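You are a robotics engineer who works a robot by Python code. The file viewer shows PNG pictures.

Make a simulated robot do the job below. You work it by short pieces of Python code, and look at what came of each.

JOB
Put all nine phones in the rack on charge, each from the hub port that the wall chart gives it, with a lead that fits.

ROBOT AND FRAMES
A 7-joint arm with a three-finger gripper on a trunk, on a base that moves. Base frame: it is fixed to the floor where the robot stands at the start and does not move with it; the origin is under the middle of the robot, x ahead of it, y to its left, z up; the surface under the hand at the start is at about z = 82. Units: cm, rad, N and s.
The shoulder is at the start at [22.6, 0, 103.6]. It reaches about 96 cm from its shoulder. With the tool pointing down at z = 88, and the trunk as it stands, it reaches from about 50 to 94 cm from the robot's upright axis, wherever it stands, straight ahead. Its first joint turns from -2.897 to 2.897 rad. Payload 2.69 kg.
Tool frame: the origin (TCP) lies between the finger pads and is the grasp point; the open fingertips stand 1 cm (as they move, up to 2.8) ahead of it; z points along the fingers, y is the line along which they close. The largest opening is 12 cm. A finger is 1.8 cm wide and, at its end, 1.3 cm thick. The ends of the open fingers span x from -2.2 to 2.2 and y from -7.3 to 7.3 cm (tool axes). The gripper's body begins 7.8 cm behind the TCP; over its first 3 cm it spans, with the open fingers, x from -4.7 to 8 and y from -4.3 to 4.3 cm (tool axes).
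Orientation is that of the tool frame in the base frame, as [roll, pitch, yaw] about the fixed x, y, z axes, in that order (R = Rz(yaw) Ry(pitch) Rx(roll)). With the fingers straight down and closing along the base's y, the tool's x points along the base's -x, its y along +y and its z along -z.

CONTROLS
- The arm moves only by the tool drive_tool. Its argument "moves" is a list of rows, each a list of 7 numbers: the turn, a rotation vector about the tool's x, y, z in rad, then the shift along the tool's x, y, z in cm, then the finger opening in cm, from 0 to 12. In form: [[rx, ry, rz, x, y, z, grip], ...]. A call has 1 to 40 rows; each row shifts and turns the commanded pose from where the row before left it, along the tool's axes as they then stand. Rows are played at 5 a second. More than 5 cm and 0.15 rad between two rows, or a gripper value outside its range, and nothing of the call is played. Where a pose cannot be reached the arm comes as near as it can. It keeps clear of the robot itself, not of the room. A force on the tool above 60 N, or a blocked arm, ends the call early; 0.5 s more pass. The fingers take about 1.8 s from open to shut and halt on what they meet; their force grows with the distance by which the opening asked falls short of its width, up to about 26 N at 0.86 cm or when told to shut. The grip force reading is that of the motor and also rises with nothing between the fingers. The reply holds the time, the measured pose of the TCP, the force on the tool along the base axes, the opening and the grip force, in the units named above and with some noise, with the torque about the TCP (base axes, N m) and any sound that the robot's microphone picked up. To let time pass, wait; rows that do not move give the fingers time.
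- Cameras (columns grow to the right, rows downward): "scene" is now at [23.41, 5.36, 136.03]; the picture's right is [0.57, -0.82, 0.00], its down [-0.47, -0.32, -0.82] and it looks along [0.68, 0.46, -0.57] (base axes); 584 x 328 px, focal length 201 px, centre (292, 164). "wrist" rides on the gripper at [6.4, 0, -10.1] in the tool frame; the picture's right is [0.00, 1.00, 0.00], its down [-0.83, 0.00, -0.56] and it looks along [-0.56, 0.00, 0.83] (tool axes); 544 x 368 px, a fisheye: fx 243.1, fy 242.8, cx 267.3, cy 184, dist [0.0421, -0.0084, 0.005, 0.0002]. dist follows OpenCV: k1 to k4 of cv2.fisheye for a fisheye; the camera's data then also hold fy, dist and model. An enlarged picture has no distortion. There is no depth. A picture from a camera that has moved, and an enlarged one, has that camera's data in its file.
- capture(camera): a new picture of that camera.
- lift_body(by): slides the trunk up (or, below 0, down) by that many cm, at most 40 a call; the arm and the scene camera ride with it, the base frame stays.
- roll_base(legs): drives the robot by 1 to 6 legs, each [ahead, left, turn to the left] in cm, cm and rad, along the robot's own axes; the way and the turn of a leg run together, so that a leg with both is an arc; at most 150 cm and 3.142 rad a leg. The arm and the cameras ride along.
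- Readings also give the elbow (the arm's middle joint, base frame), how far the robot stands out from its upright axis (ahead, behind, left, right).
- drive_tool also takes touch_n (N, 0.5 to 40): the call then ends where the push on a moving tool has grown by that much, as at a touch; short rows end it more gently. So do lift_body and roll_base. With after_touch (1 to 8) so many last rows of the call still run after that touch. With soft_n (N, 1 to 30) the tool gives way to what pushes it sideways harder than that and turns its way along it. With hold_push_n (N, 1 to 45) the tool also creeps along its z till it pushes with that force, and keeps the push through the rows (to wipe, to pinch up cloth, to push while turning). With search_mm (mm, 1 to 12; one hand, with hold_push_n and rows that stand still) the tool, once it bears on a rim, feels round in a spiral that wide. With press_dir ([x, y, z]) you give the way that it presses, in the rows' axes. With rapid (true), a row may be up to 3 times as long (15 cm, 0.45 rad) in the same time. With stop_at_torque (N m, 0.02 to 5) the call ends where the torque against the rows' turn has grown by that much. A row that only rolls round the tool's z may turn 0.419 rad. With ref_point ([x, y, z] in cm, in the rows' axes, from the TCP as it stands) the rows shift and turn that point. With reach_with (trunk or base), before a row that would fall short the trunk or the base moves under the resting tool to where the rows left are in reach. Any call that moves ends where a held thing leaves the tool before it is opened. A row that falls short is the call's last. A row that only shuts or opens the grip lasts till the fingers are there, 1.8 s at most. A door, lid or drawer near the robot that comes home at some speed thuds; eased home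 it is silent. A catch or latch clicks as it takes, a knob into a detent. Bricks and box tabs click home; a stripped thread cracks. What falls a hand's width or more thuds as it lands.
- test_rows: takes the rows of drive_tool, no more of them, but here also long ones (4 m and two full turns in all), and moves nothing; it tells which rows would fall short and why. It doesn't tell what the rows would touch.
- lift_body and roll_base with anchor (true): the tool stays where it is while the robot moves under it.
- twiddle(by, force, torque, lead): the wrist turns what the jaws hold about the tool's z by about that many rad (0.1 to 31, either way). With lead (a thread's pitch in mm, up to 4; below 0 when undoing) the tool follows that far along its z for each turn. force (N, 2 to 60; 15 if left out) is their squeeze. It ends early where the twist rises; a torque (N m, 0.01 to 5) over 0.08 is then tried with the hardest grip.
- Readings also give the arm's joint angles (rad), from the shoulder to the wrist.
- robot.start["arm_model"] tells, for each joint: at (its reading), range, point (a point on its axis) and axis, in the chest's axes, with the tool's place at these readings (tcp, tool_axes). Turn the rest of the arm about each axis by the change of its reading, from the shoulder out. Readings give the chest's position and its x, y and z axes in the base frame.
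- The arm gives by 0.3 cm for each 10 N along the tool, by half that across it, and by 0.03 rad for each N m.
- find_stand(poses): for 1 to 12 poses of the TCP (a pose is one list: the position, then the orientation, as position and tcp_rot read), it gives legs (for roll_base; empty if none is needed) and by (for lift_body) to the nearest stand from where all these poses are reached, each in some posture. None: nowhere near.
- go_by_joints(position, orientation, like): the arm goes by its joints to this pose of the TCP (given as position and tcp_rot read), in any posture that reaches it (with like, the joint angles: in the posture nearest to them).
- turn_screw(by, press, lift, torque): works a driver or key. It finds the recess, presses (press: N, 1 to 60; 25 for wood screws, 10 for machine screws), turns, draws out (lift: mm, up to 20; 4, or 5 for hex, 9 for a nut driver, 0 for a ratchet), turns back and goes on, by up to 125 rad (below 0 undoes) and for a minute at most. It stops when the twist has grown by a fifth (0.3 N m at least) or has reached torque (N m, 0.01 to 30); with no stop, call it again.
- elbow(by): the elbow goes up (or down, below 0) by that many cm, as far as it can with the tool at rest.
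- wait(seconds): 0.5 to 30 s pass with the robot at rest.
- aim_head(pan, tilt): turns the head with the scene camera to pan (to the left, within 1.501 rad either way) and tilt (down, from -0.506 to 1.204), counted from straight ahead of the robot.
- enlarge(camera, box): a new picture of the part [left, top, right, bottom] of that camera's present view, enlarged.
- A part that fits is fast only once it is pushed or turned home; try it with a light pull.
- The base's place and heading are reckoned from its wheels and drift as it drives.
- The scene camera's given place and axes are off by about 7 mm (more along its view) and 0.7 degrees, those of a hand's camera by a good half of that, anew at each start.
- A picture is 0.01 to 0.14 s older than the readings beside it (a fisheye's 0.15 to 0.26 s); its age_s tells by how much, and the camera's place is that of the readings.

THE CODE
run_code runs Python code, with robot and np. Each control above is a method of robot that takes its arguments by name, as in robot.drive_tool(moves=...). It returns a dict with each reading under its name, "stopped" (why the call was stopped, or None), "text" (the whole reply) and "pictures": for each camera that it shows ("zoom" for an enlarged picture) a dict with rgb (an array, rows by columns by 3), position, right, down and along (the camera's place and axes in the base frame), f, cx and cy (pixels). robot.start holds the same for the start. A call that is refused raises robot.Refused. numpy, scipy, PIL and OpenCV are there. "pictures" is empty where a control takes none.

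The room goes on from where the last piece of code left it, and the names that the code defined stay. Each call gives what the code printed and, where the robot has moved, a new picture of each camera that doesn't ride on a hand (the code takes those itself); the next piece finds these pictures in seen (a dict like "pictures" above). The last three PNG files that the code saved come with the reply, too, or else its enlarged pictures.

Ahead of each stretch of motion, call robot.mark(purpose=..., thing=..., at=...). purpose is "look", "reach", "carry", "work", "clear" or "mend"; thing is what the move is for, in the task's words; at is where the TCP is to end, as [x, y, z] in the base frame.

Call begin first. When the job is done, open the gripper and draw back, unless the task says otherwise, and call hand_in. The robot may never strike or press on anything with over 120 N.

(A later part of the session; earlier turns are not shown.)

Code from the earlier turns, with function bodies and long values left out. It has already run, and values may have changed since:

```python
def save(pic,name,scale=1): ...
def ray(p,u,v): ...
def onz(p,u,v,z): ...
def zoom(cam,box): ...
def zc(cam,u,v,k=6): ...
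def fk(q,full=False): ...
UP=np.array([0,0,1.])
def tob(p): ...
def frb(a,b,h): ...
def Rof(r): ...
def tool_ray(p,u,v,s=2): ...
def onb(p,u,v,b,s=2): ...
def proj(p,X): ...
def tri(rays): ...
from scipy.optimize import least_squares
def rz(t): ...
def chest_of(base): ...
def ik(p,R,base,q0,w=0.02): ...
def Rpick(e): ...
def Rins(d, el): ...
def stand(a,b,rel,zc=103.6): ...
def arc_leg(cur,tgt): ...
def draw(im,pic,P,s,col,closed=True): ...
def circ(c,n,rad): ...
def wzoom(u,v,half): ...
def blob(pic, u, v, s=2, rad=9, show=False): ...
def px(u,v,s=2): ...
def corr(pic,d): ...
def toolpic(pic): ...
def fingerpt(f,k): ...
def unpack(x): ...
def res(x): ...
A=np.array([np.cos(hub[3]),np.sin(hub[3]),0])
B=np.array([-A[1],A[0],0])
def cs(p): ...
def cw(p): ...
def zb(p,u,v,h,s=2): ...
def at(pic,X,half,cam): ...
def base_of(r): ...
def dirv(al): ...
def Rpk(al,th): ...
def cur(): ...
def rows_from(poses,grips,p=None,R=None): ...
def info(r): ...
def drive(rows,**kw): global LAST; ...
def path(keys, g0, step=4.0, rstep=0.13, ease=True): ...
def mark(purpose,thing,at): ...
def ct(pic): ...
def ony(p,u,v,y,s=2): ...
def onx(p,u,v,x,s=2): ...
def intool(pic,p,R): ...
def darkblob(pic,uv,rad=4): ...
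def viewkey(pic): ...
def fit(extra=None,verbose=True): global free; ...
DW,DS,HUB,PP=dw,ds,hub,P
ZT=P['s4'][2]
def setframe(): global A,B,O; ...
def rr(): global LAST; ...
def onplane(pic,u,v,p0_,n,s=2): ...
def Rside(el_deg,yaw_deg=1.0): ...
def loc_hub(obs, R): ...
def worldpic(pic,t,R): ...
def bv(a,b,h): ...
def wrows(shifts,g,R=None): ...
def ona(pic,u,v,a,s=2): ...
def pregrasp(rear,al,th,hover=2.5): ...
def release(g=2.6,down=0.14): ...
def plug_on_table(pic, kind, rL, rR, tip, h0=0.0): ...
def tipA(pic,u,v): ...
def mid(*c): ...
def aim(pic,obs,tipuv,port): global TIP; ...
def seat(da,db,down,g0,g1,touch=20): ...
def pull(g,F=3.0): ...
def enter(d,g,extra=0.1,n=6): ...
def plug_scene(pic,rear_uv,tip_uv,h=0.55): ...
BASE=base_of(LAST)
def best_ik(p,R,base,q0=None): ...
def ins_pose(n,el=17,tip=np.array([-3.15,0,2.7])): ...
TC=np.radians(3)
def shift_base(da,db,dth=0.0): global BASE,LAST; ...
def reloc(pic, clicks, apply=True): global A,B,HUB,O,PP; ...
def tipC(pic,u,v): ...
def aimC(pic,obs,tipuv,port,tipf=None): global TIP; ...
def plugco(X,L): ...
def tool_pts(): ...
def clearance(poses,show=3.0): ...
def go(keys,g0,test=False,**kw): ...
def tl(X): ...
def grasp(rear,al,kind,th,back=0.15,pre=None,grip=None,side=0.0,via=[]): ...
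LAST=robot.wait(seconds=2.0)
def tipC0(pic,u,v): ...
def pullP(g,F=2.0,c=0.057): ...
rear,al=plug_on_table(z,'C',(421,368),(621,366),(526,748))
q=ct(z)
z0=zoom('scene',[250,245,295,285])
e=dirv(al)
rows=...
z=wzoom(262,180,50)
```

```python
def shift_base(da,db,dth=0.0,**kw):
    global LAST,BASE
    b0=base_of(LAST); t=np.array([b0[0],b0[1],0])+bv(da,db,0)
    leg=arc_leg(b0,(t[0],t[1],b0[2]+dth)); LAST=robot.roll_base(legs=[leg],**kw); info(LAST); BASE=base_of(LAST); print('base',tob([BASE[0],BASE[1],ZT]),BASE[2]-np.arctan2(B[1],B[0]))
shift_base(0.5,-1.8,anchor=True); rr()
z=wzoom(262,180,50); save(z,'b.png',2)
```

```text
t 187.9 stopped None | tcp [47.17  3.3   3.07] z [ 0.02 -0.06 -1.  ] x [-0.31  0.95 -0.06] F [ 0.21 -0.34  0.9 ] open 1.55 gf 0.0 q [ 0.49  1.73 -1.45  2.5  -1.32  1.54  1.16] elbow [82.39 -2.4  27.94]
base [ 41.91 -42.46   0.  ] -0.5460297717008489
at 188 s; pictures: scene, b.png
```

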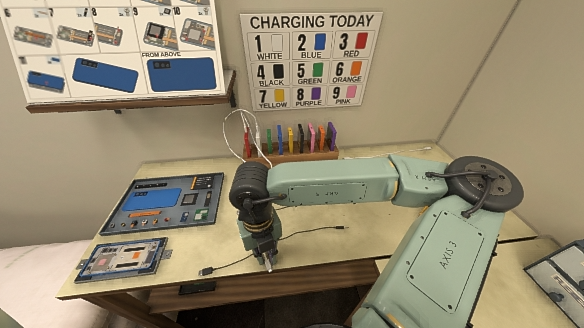

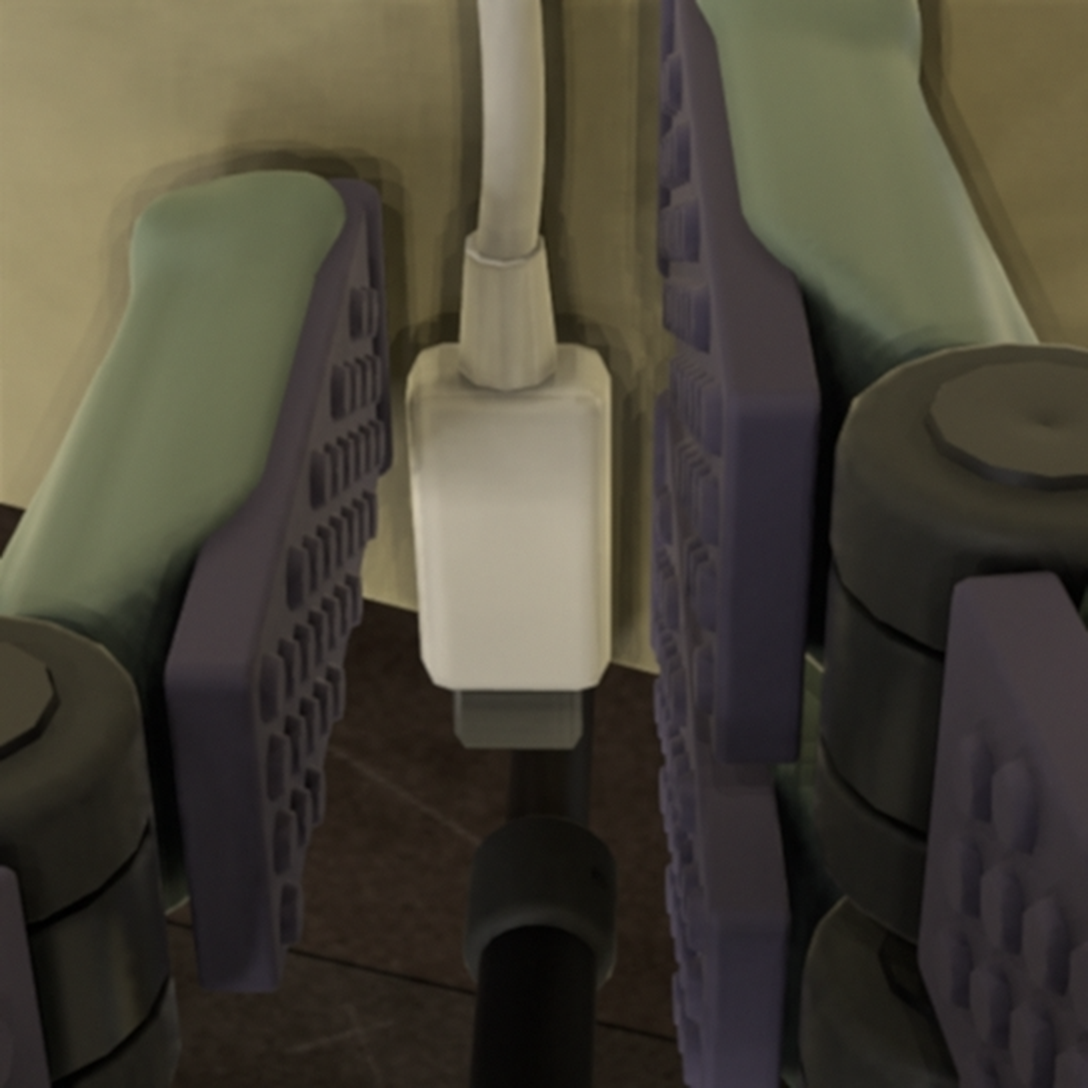

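```python
mark('reach',"phone plug of port 2's lead",cur()[0]-0.25*UP)
rows=[[0,0,0,-0.05,-0.06,0.08,1.55]]+wrows([(0,0,-0.08)]*6,1.55)+[[0,0,0,0,0,0.0,1.1],[0,0,0,0,0,0.04,0.65],[0,0,0,0,0,0,0.65],[0,0,0,0,0,0,0.65]]
r=drive(rows,touch_n=3.0,after_touch=4); rr(); info(LAST)
z=wzoom(262,180,50); save(z,'b.png',2)
```

```text
t 191.6 stopped None | tcp [47.23  3.37  3.05] z [ 0.01 -0.06 -1.  ] x [-0.31  0.95 -0.06] F [ 0.19 -0.7  -0.2 ] open 1.22 gf 13.5 q [ 0.5   1.73 -1.45  2.51 -1.32  1.54  1.16] elbow [82.25 -2.2  28.01]
    ['mean force: [-0.22, 0.37, -0.05]', "joints allow a turn about the tool's z of: [1.92, -4.189]", 'a touch in row 8; it went on from row 9']
t 192.1 stopped None | tcp [47.22  3.37  3.05] z [ 0.01 -0.06 -1.  ] x [-0.31  0.95 -0.06] F [-0.57  0.36 -0.7 ] open 1.22 gf 13.5 q [ 0.5   1.73 -1.45  2.51 -1.32  1.54  1.16] elbow [82.25 -2.2  28.01]
    ['mean force: [-0.35, 0.02, -0.34]']
at 192 s; pictures: scene, b.png
```

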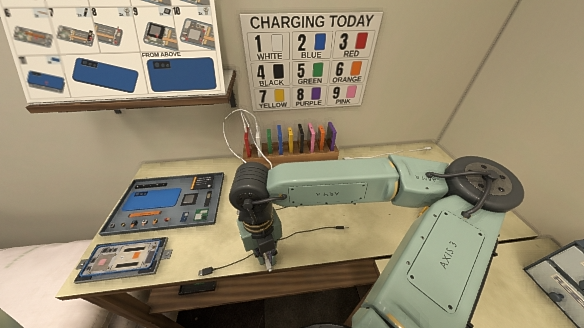

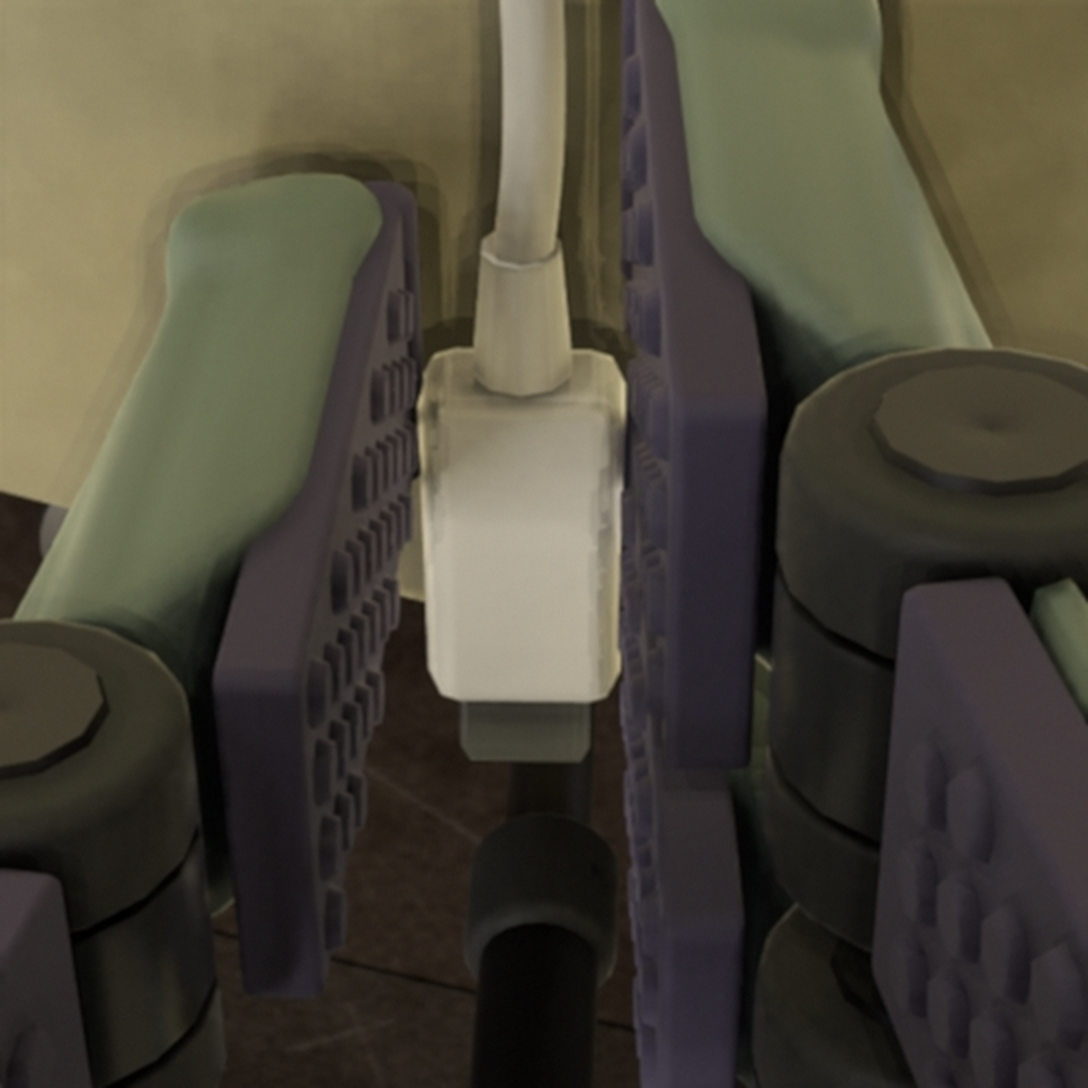

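```python
q=ct(z)
for zz in (2.2,2.3,2.4,2.5,2.6):
    a=onz(q,*px(419,402),zz); b=onz(q,*px(627,402),zz); c=onz(q,*px(428,675),zz+0.12); d=onz(q,*px(620,675),zz+0.12)
    e1=onz(q,*px(461,735),zz+0.2); e2=onz(q,*px(589,735),zz+0.2)
    print(zz,(a+b)/2,round(np.linalg.norm(a-b),3),round(np.linalg.norm(c-d),3),round(np.linalg.norm(e1-e2),3),(c+d)/2)
print(tipC(z,525,760))
z0=zoom('scene',[245,240,290,280]); save(z0,'a.png',2)
```

```text
2.2 [-0.19  0.02  2.2 ] 1.161 1.162 0.792 [-2.15 -0.    2.32]
2.3 [-0.24  0.02  2.3 ] 1.171 1.171 0.798 [-2.23 -0.01  2.42]
2.4 [-0.3   0.01  2.4 ] 1.18 1.18 0.805 [-2.3  -0.01  2.52]
2.5 [-0.36  0.01  2.5 ] 1.189 1.189 0.811 [-2.37 -0.02  2.62]
2.6 [-0.42  0.01  2.6 ] 1.198 1.199 0.817 [-2.44 -0.02  2.72]
[-3.05 -0.02  2.71]
at 192 s; pictures: a.png
```

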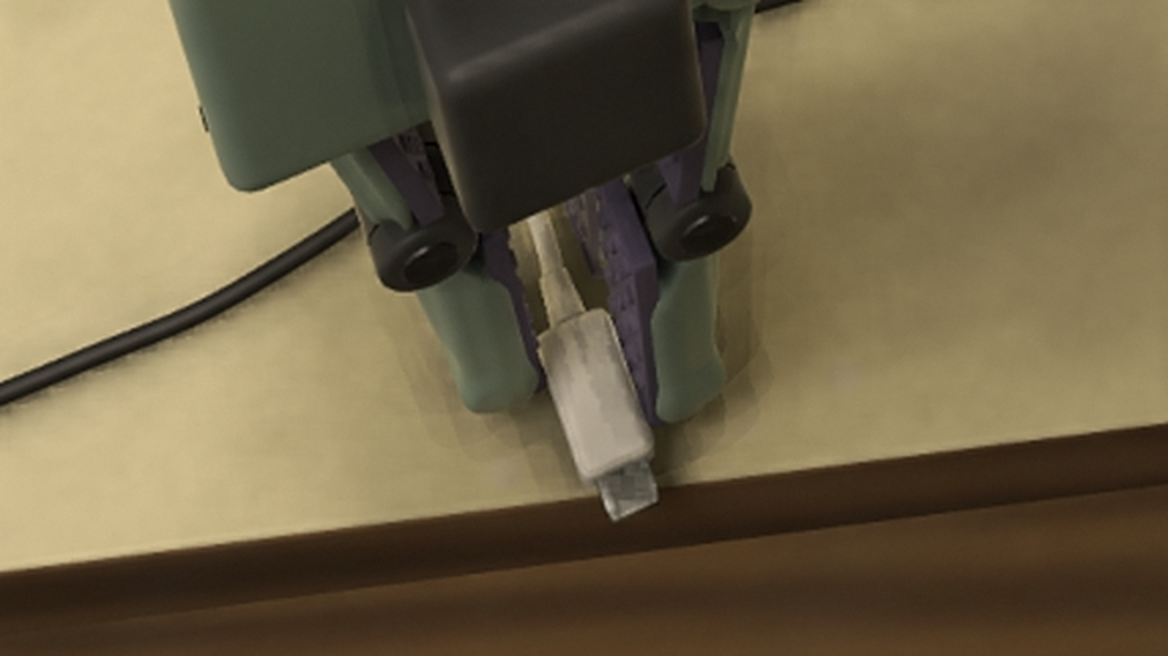

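```python
TIP=onz(ct(z),*px(525,760),2.48)+np.array([0,0,0.07]); print(TIP)
Rf=Rside(17,0.3); pf=PP['blue']+1.2*UP-Rf@TIP-bv(0.2,-0.3,0.1); print(tob(pf))
p,R=cur()
keys=[(p+3.5*UP+1*B,R,0.65),(frb(52,14,16),Rins(dirv(np.radians(135)),np.radians(65)),0.65),(frb(60,30,24),Rside(28),0.65),(pf+bv(0.8,-0.5,2),Rf,0.65),(pf,Rf,0.65)]
mark('carry',"port 2's lead to the blue phone",pf)
go(keys,0.65,rstep=0.145); rr()
z=wzoom(262,212,55); save(z,'b.png',2)
z0=zoom('scene',[245,100,315,150]); save(z0,'a.png',2)
```

```text
[-2.93 -0.01  2.55]
[55.61 40.69 20.39]
clearance {'wall': (1.8, 17), 'phones': (1.7, 17), 'table': (2.1, 0)} of 18
18 rows; test: every row is in reach
t 196.2 stopped None | tcp [55.72 40.82 20.5 ] z [-0.96  0.01 -0.29] x [-0.29  0.    0.96] F [ 0.28 -0.65  0.5 ] open 1.22 gf 13.6 q [ 0.13  1.36 -0.82  0.84 -0.96  1.71 -1.23] elbow [73.6   6.28 16.67]
    ["joints allow a turn about the tool's z of: [4.538, -1.745]"]
at 197 s; pictures: scene, b.png, a.png
```

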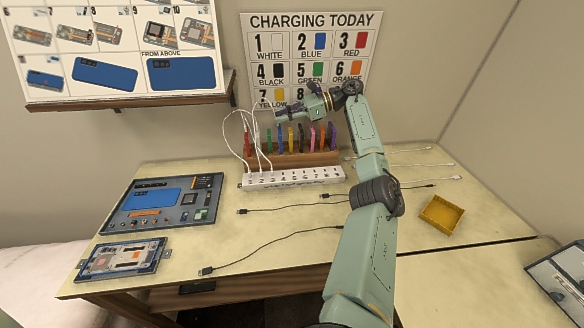

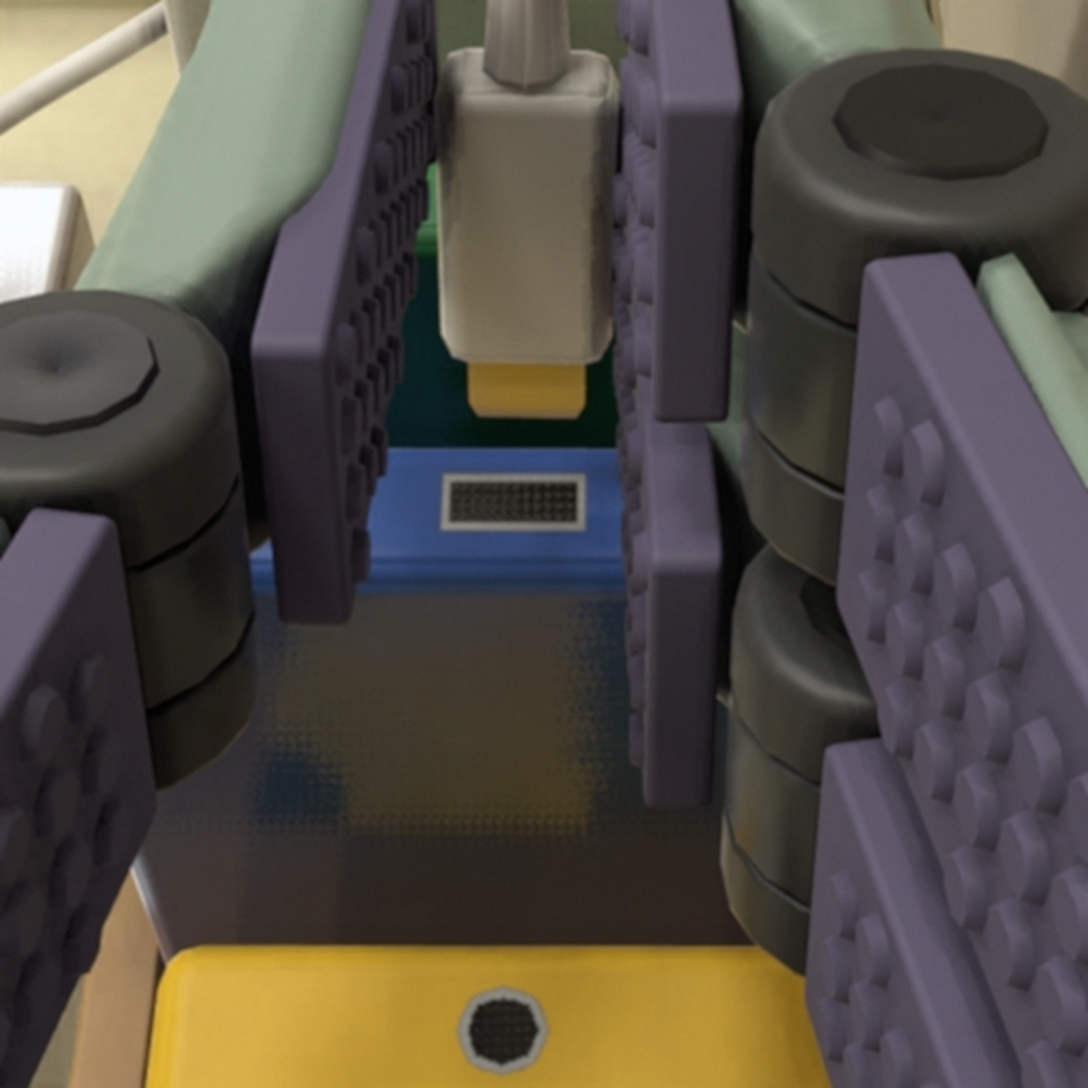

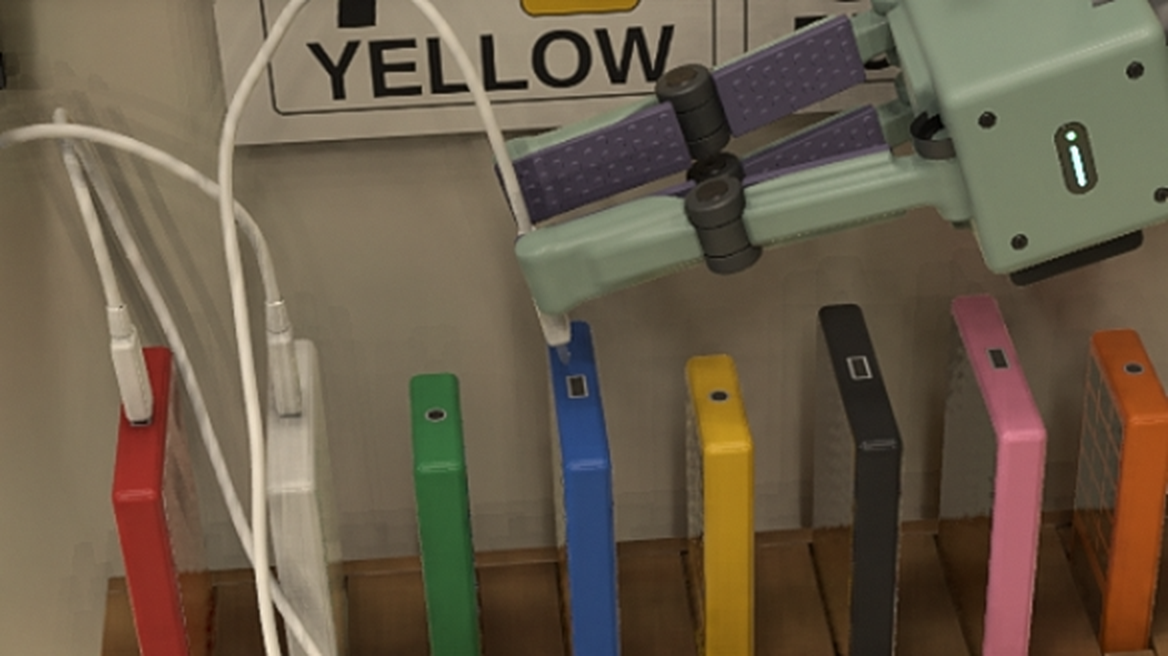

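```python
tf=lambda pic,u,v: onz(ct(pic),*px(u,v),2.48)+np.array([0,0,0.07])
d=aimC(z,[(z,px(514,502),'blue'),(z,px(503,1030),'yellow')],(526,417),'blue',tf)
def tri_check(z0,tipuv,portuv,port,z,wuv,obs):
    # where the tip is against the port, from the head camera's ray (tied to the port) and the wrist camera's ray
    Sq=cs(z0); off=proj(Sq,PP[port])-px(*portuv)
    p,R=cur(); t,e=loc_hub(obs,R); Wq=worldpic(z,t,R)
    f=lambda X:np.r_[(proj(Sq,X)-off-px(*tipuv))/Sq['f']*np.linalg.norm(X-Sq['position']),(proj(Wq,X)-px(*wuv))/Wq['f']*np.linalg.norm(X-Wq['position'])]
    s=least_squares(f,PP[port]+UP); print('tip rel port',tob(s.x)-tob(PP[port]),'in tool',R.T@(s.x-t),'res',s.fun); return s.x
tri_check(z0,(567,362),(576,386),'blue',z,(526,417),[(z,px(514,502),'blue'),(z,px(503,1030),'yellow')])
z1=zoom('scene',[268,118,290,136]); save(z1,'a.png',2)
```

```text
tool by ports [55.85 40.54 20.54] reading [55.72 40.83 20.49] res [-0.85 -0.01  0.76  0.01] TIP [-2.95 -0.04  2.55] tip at [54.27 40.52 16.98] to go [-0.04 -0.14 -1.24]
tip rel port [-0.23  0.1   0.71] in tool [-3.37 -0.07  2.96] res [-0.03 -0.02 -0.01  0.04]
at 197 s; pictures: a.png
```

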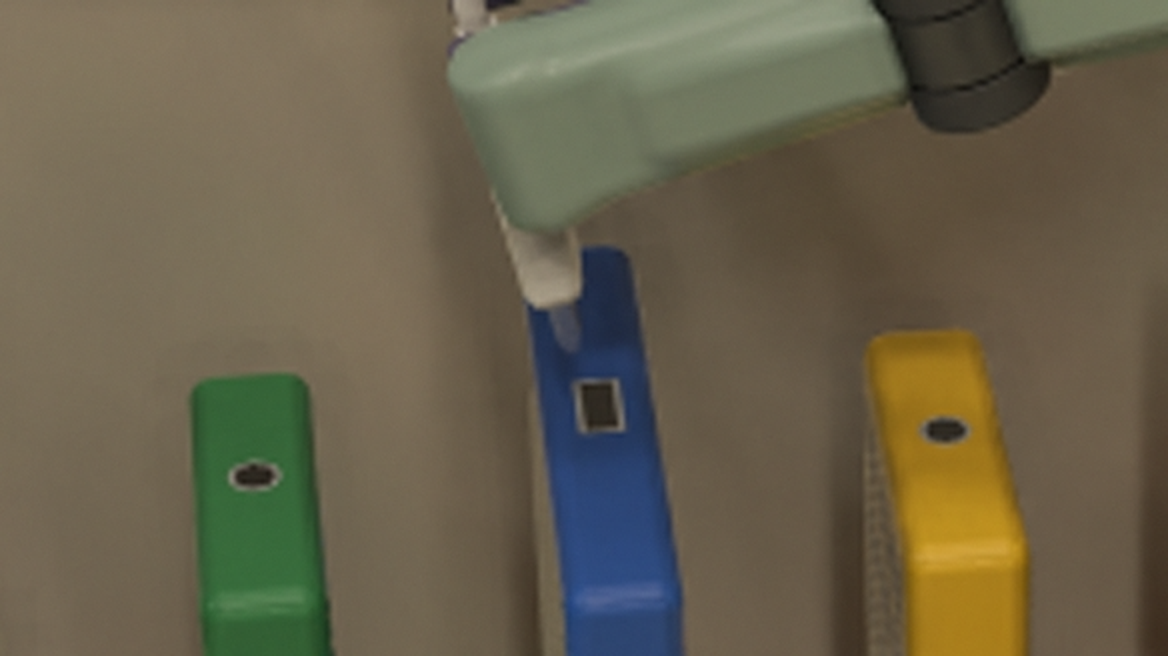

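```python
print(tob(PP['blue_f'])-tob(PP['blue']))
X=tri_check(z1,(571,350),(602,427),'blue_f',z,(473,415),[(z,px(514,502),'blue'),(z,px(503,1030),'yellow')])
```

```text
[ 0.   -0.47  0.  ]
tip rel port [-0.26  0.21  0.82] in tool [-3.26 -0.43  2.95] res [ 0.03  0.02  0.01 -0.03]
at 197 s; pictures: none, as the robot has not moved
```

```python
mark('work',"port 2's lead into the blue phone",cur()[0]+bv(0.8,-0.15,-2))
r=drive(wrows([(0.26+0.2,-0.15,-0.3),(0,0,-0.28)]+[(-0.04,0,-0.09)]*8,0.65),touch_n=2.5); rr()
z=wzoom(262,190,50); save(z,'b.png',2)
z1=zoom('scene',[268,118,290,136]); save(z1,'a.png',2)
```

```text
t 198.9 stopped stopped in row 8: the force on the tool changed by as much as was asked; the commanded pose now lies on the row's line, as far along as the tool got | tcp [55.88 40.57 19.49] z [-0.96  0.01 -0.29] x [-0.29  0.    0.96] F [-0.81  0.57 -0.3 ] open 1.24 gf 13.5 q [ 0.14  1.35 -0.83  0.85 -0.96  1.71 -1.24] elbow [73.97  6.01 15.91]
    ["joints allow a turn about the tool's z of: [4.712, -1.745]", "stopped in row 8: the force on the tool changed by as much as was asked; the commanded pose now lies on the row's line, as far along as the tool got"]
at 199 s; pictures: scene, b.png, a.png
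```

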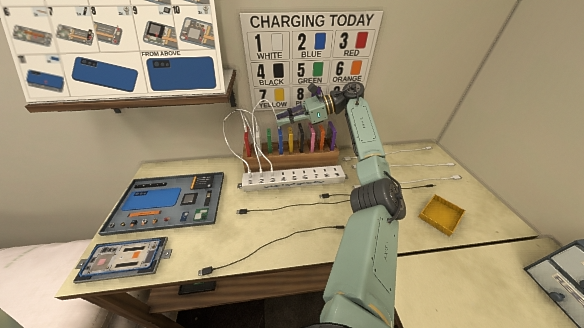

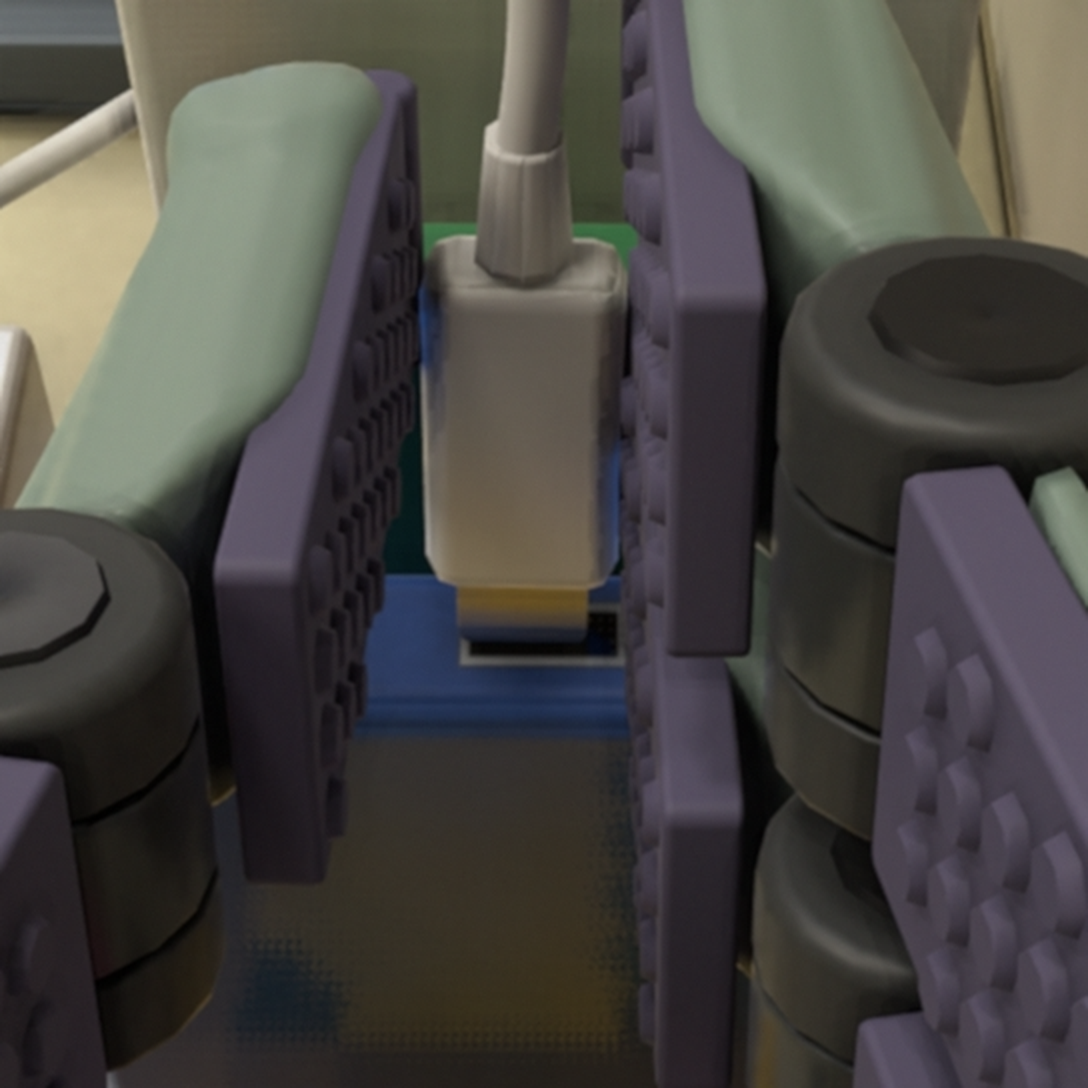

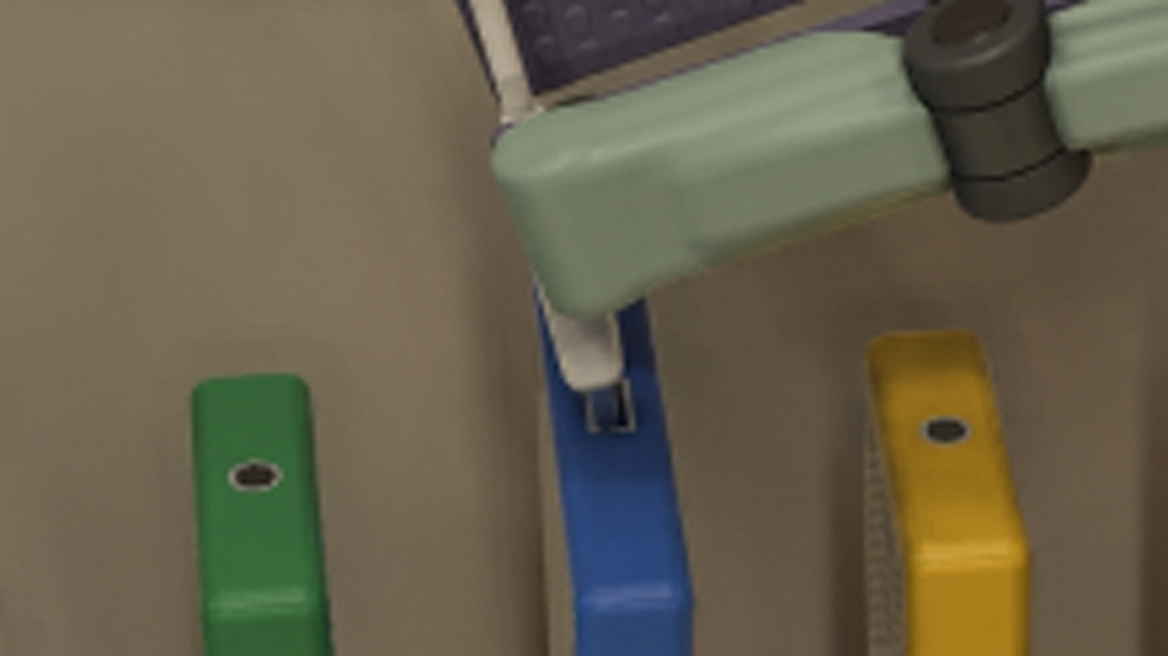

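```python
r=drive(wrows([(0,0.13,0.02),(0,0,-0.06),(0.02,0,-0.08),(0.02,0,-0.08),(0.02,0,-0.08),(0,0,0),(0,0,0)],0.65),touch_n=3); rr()
z=wzoom(262,190,50); save(z,'b.png',2)
z1=zoom('scene',[268,118,290,136]); save(z1,'a.png',2)
```

```text
t 201.0 stopped stopped in row 5: the force on the tool changed by as much as was asked; the commanded pose now lies on the row's line, as far along as the tool got | tcp [56.   40.57 19.45] z [-0.96  0.01 -0.29] x [-0.29  0.    0.96] F [-0.14  0.03 -0.4 ] open 1.24 gf 13.5 q [ 0.14  1.35 -0.83  0.85 -0.96  1.72 -1.24] elbow [74.04  5.87 15.85]
    ["joints allow a turn about the tool's z of: [4.538, -1.745]", "stopped in row 5: the force on the tool changed by as much as was asked; the commanded pose now lies on the row's line, as far along as the tool got"]
at 202 s; pictures: scene, b.png, a.png
```

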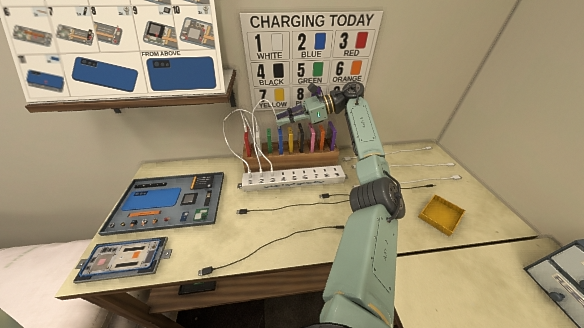

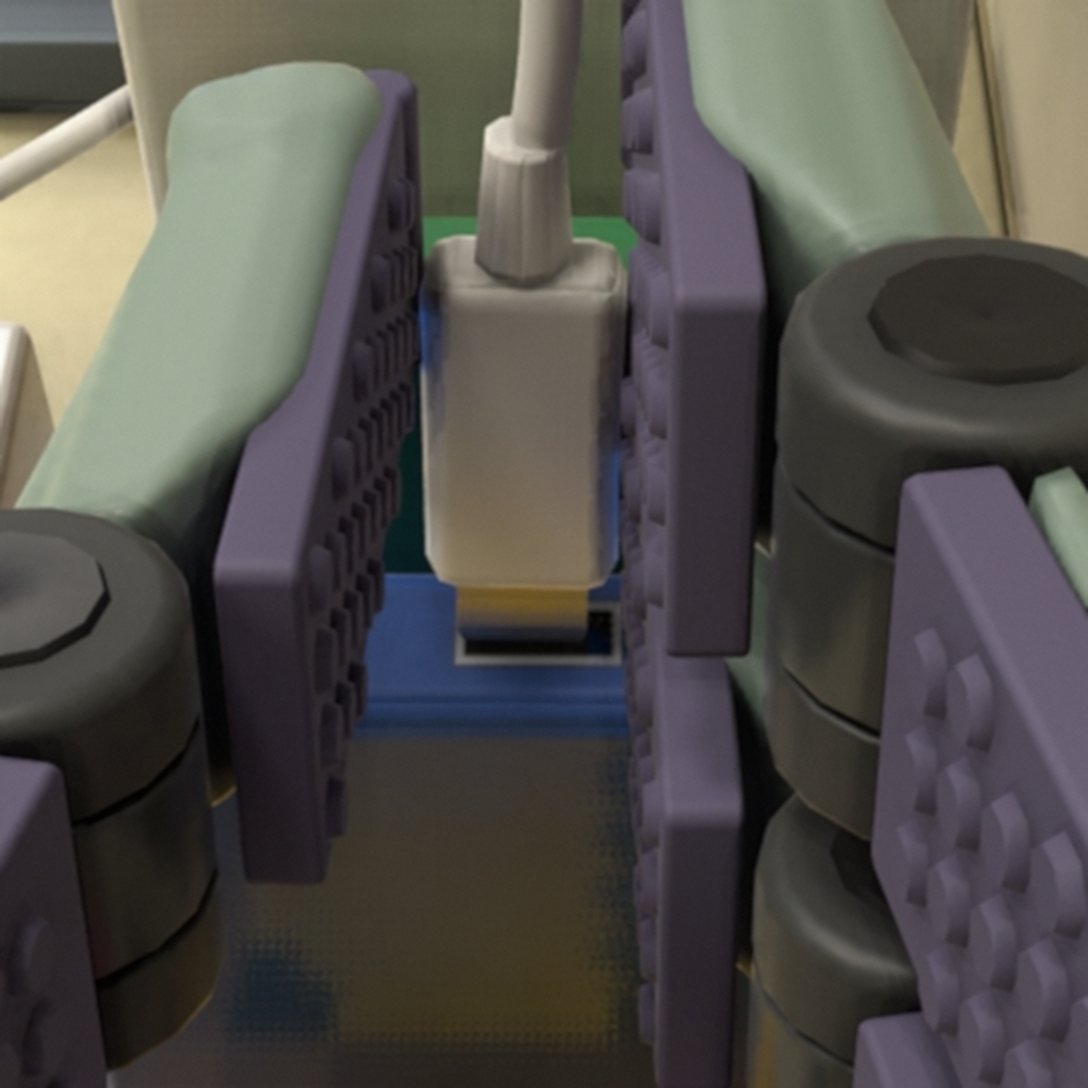

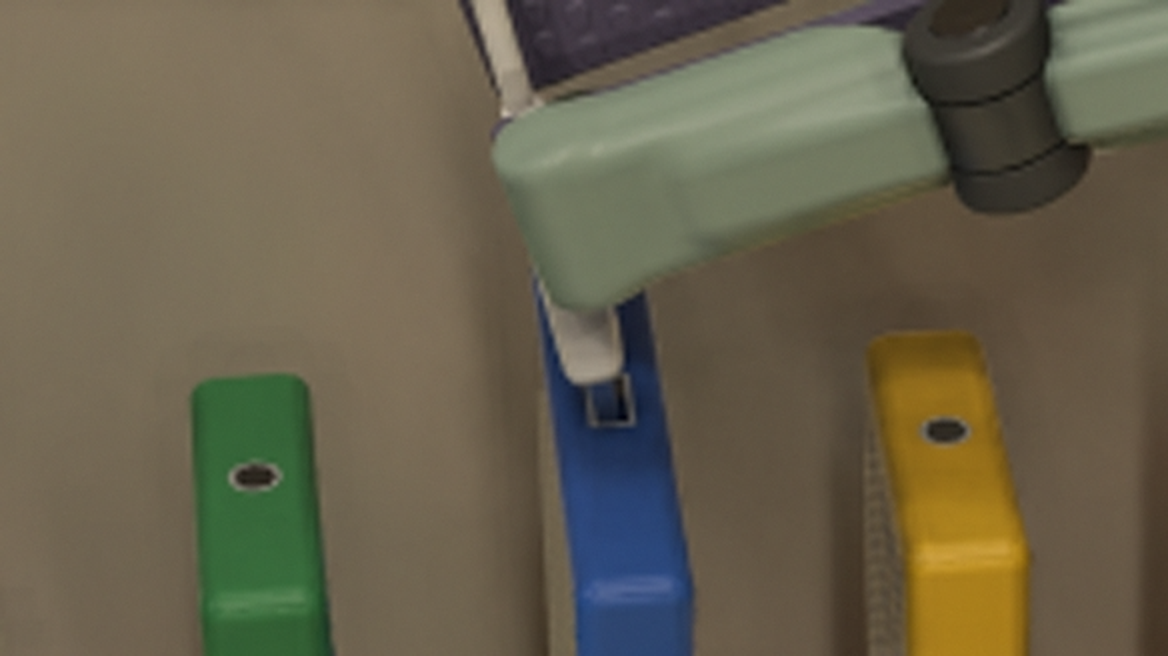

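```python
r=drive(wrows([(0.02,0,0.16),(0.03,0.08,0.0),(0,0,0)],0.65)); rr()
z=wzoom(262,190,50); save(z,'b.png',2)
```

```text
t 203.0 stopped None | tcp [56.12 40.8  19.97] z [-0.96  0.01 -0.29] x [-0.29  0.    0.96] F [-0.36  0.02  0.8 ] open 1.24 gf 13.3 q [ 0.13  1.36 -0.82  0.83 -0.96  1.72 -1.24] elbow [73.95  6.25 16.41]
    ["joints allow a turn about the tool's z of: [4.538, -1.745]"]
at 204 s; pictures: scene, b.png
```

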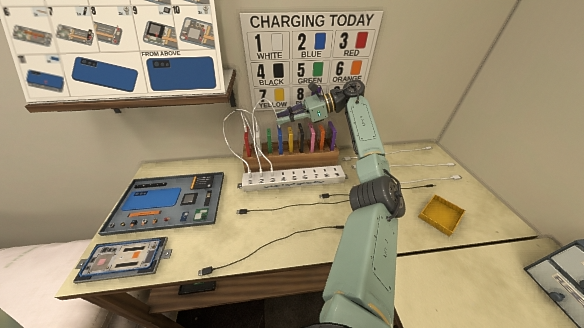

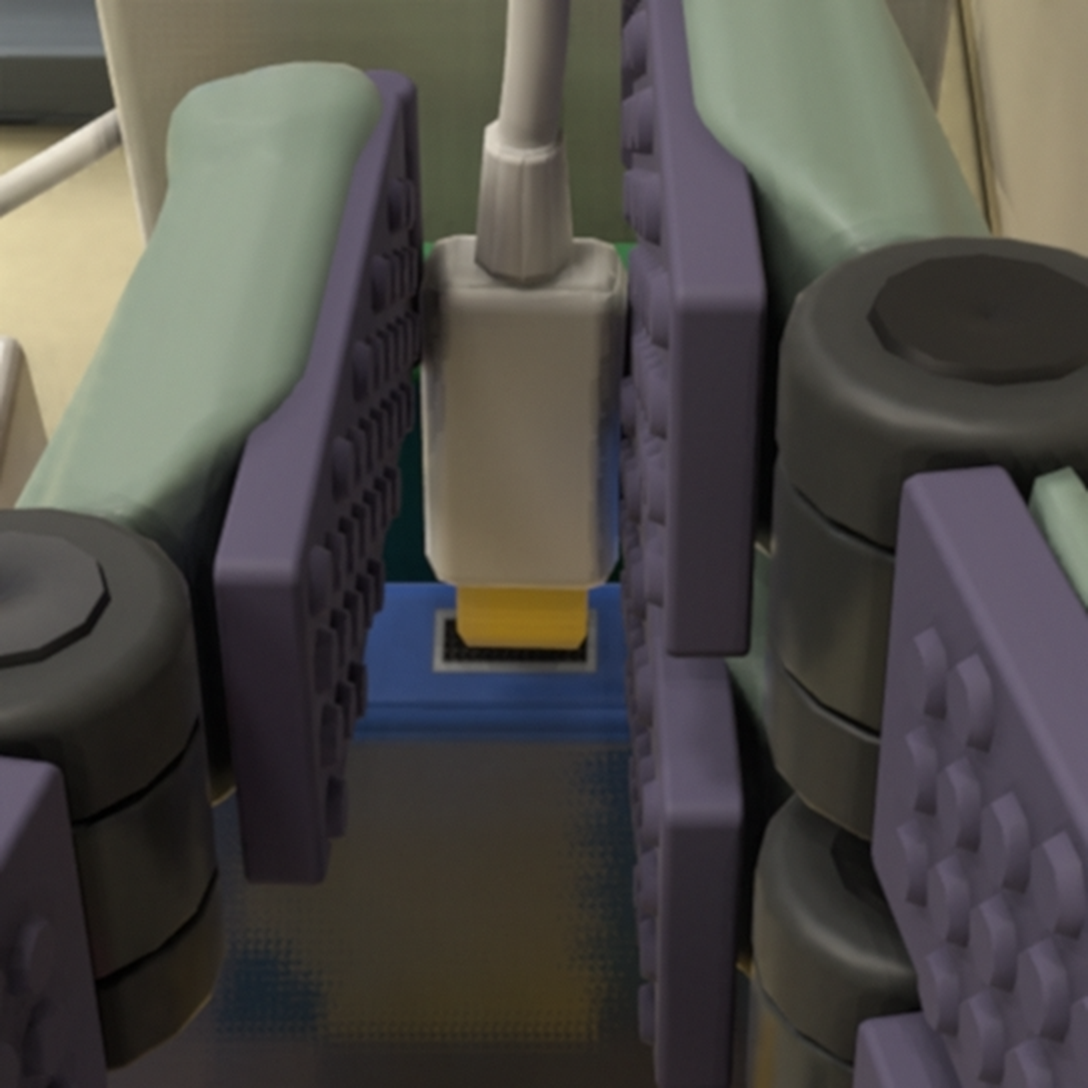

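```python
r=drive(wrows([(-0.1,-0.035,-0.15),(-0.06,0,-0.12)]+[(0,0,-0.08)]*7+[(0,0,0)],0.65),touch_n=3); rr()
z=wzoom(262,190,50); save(z,'b.png',2)
z1=zoom('scene',[268,118,290,136]); save(z1,'a.png',2)
```

```text
t 205.4 stopped stopped in row 7: the force on the tool changed by as much as was asked; the commanded pose now lies on the row's line, as far along as the tool got | tcp [55.99 40.68 19.43] z [-0.96  0.01 -0.29] x [-0.29  0.    0.96] F [0.09 0.05 1.  ] open 1.24 gf 13.2 q [ 0.13  1.35 -0.83  0.84 -0.96  1.71 -1.24] elbow [73.91  6.05 16.24]
    ["joints allow a turn about the tool's z of: [4.538, -1.745]", "stopped in row 7: the force on the tool changed by as much as was asked; the commanded pose now lies on the row's line, as far along as the tool got"]
at 206 s; pictures: scene, b.png, a.png
```

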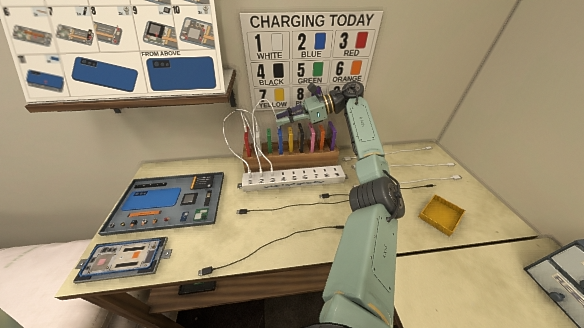

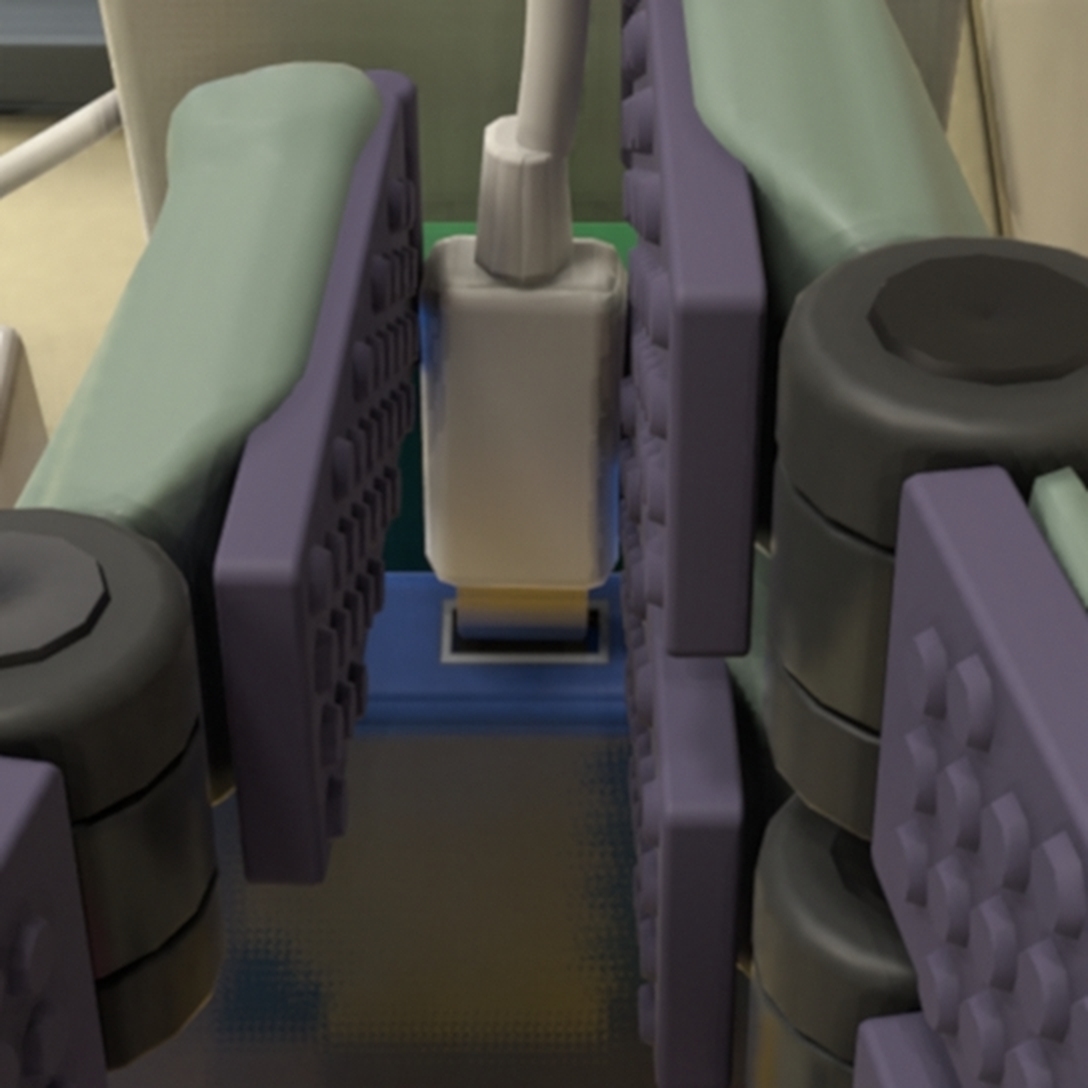

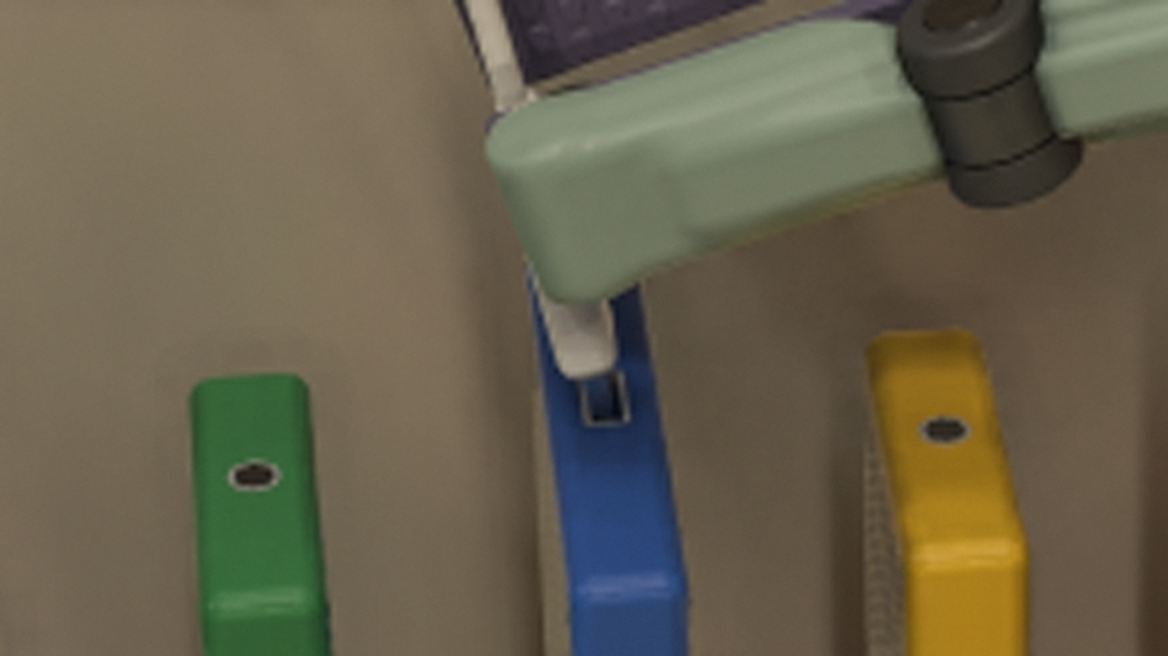

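```python
rows=wrows([(0.13,0,-0.1),(0.18,0,-0.08),(0.18,0,-0.04),(0.17,0,-0.03)],0.65)+wrows([(0,0,-0.05)]+[(0,0,-0.13)]*6+[(0,0,0)]*2,0.2)
r=drive(rows,touch_n=14); rr()
z=wzoom(262,190,50); save(z,'b.png',2)
z1=zoom('scene',[268,118,290,136]); save(z1,'a.png',2)
```

```text
t 209.0 stopped None | tcp [56.5  40.72 18.93] z [-0.96  0.01 -0.28] x [-0.28 -0.    0.96] F [ 0.12 -0.39  8.2 ] open 1.24 gf 26.0 q [ 0.13  1.35 -0.83  0.81 -0.96  1.73 -1.27] elbow [73.73  6.45 16.07]
    ['mean force: [-0.89, -0.41, 8.46]', "joints allow a turn about the tool's z of: [4.538, -1.745]", 'heard: snap']
at 210 s; pictures: scene, b.png, a.png
```

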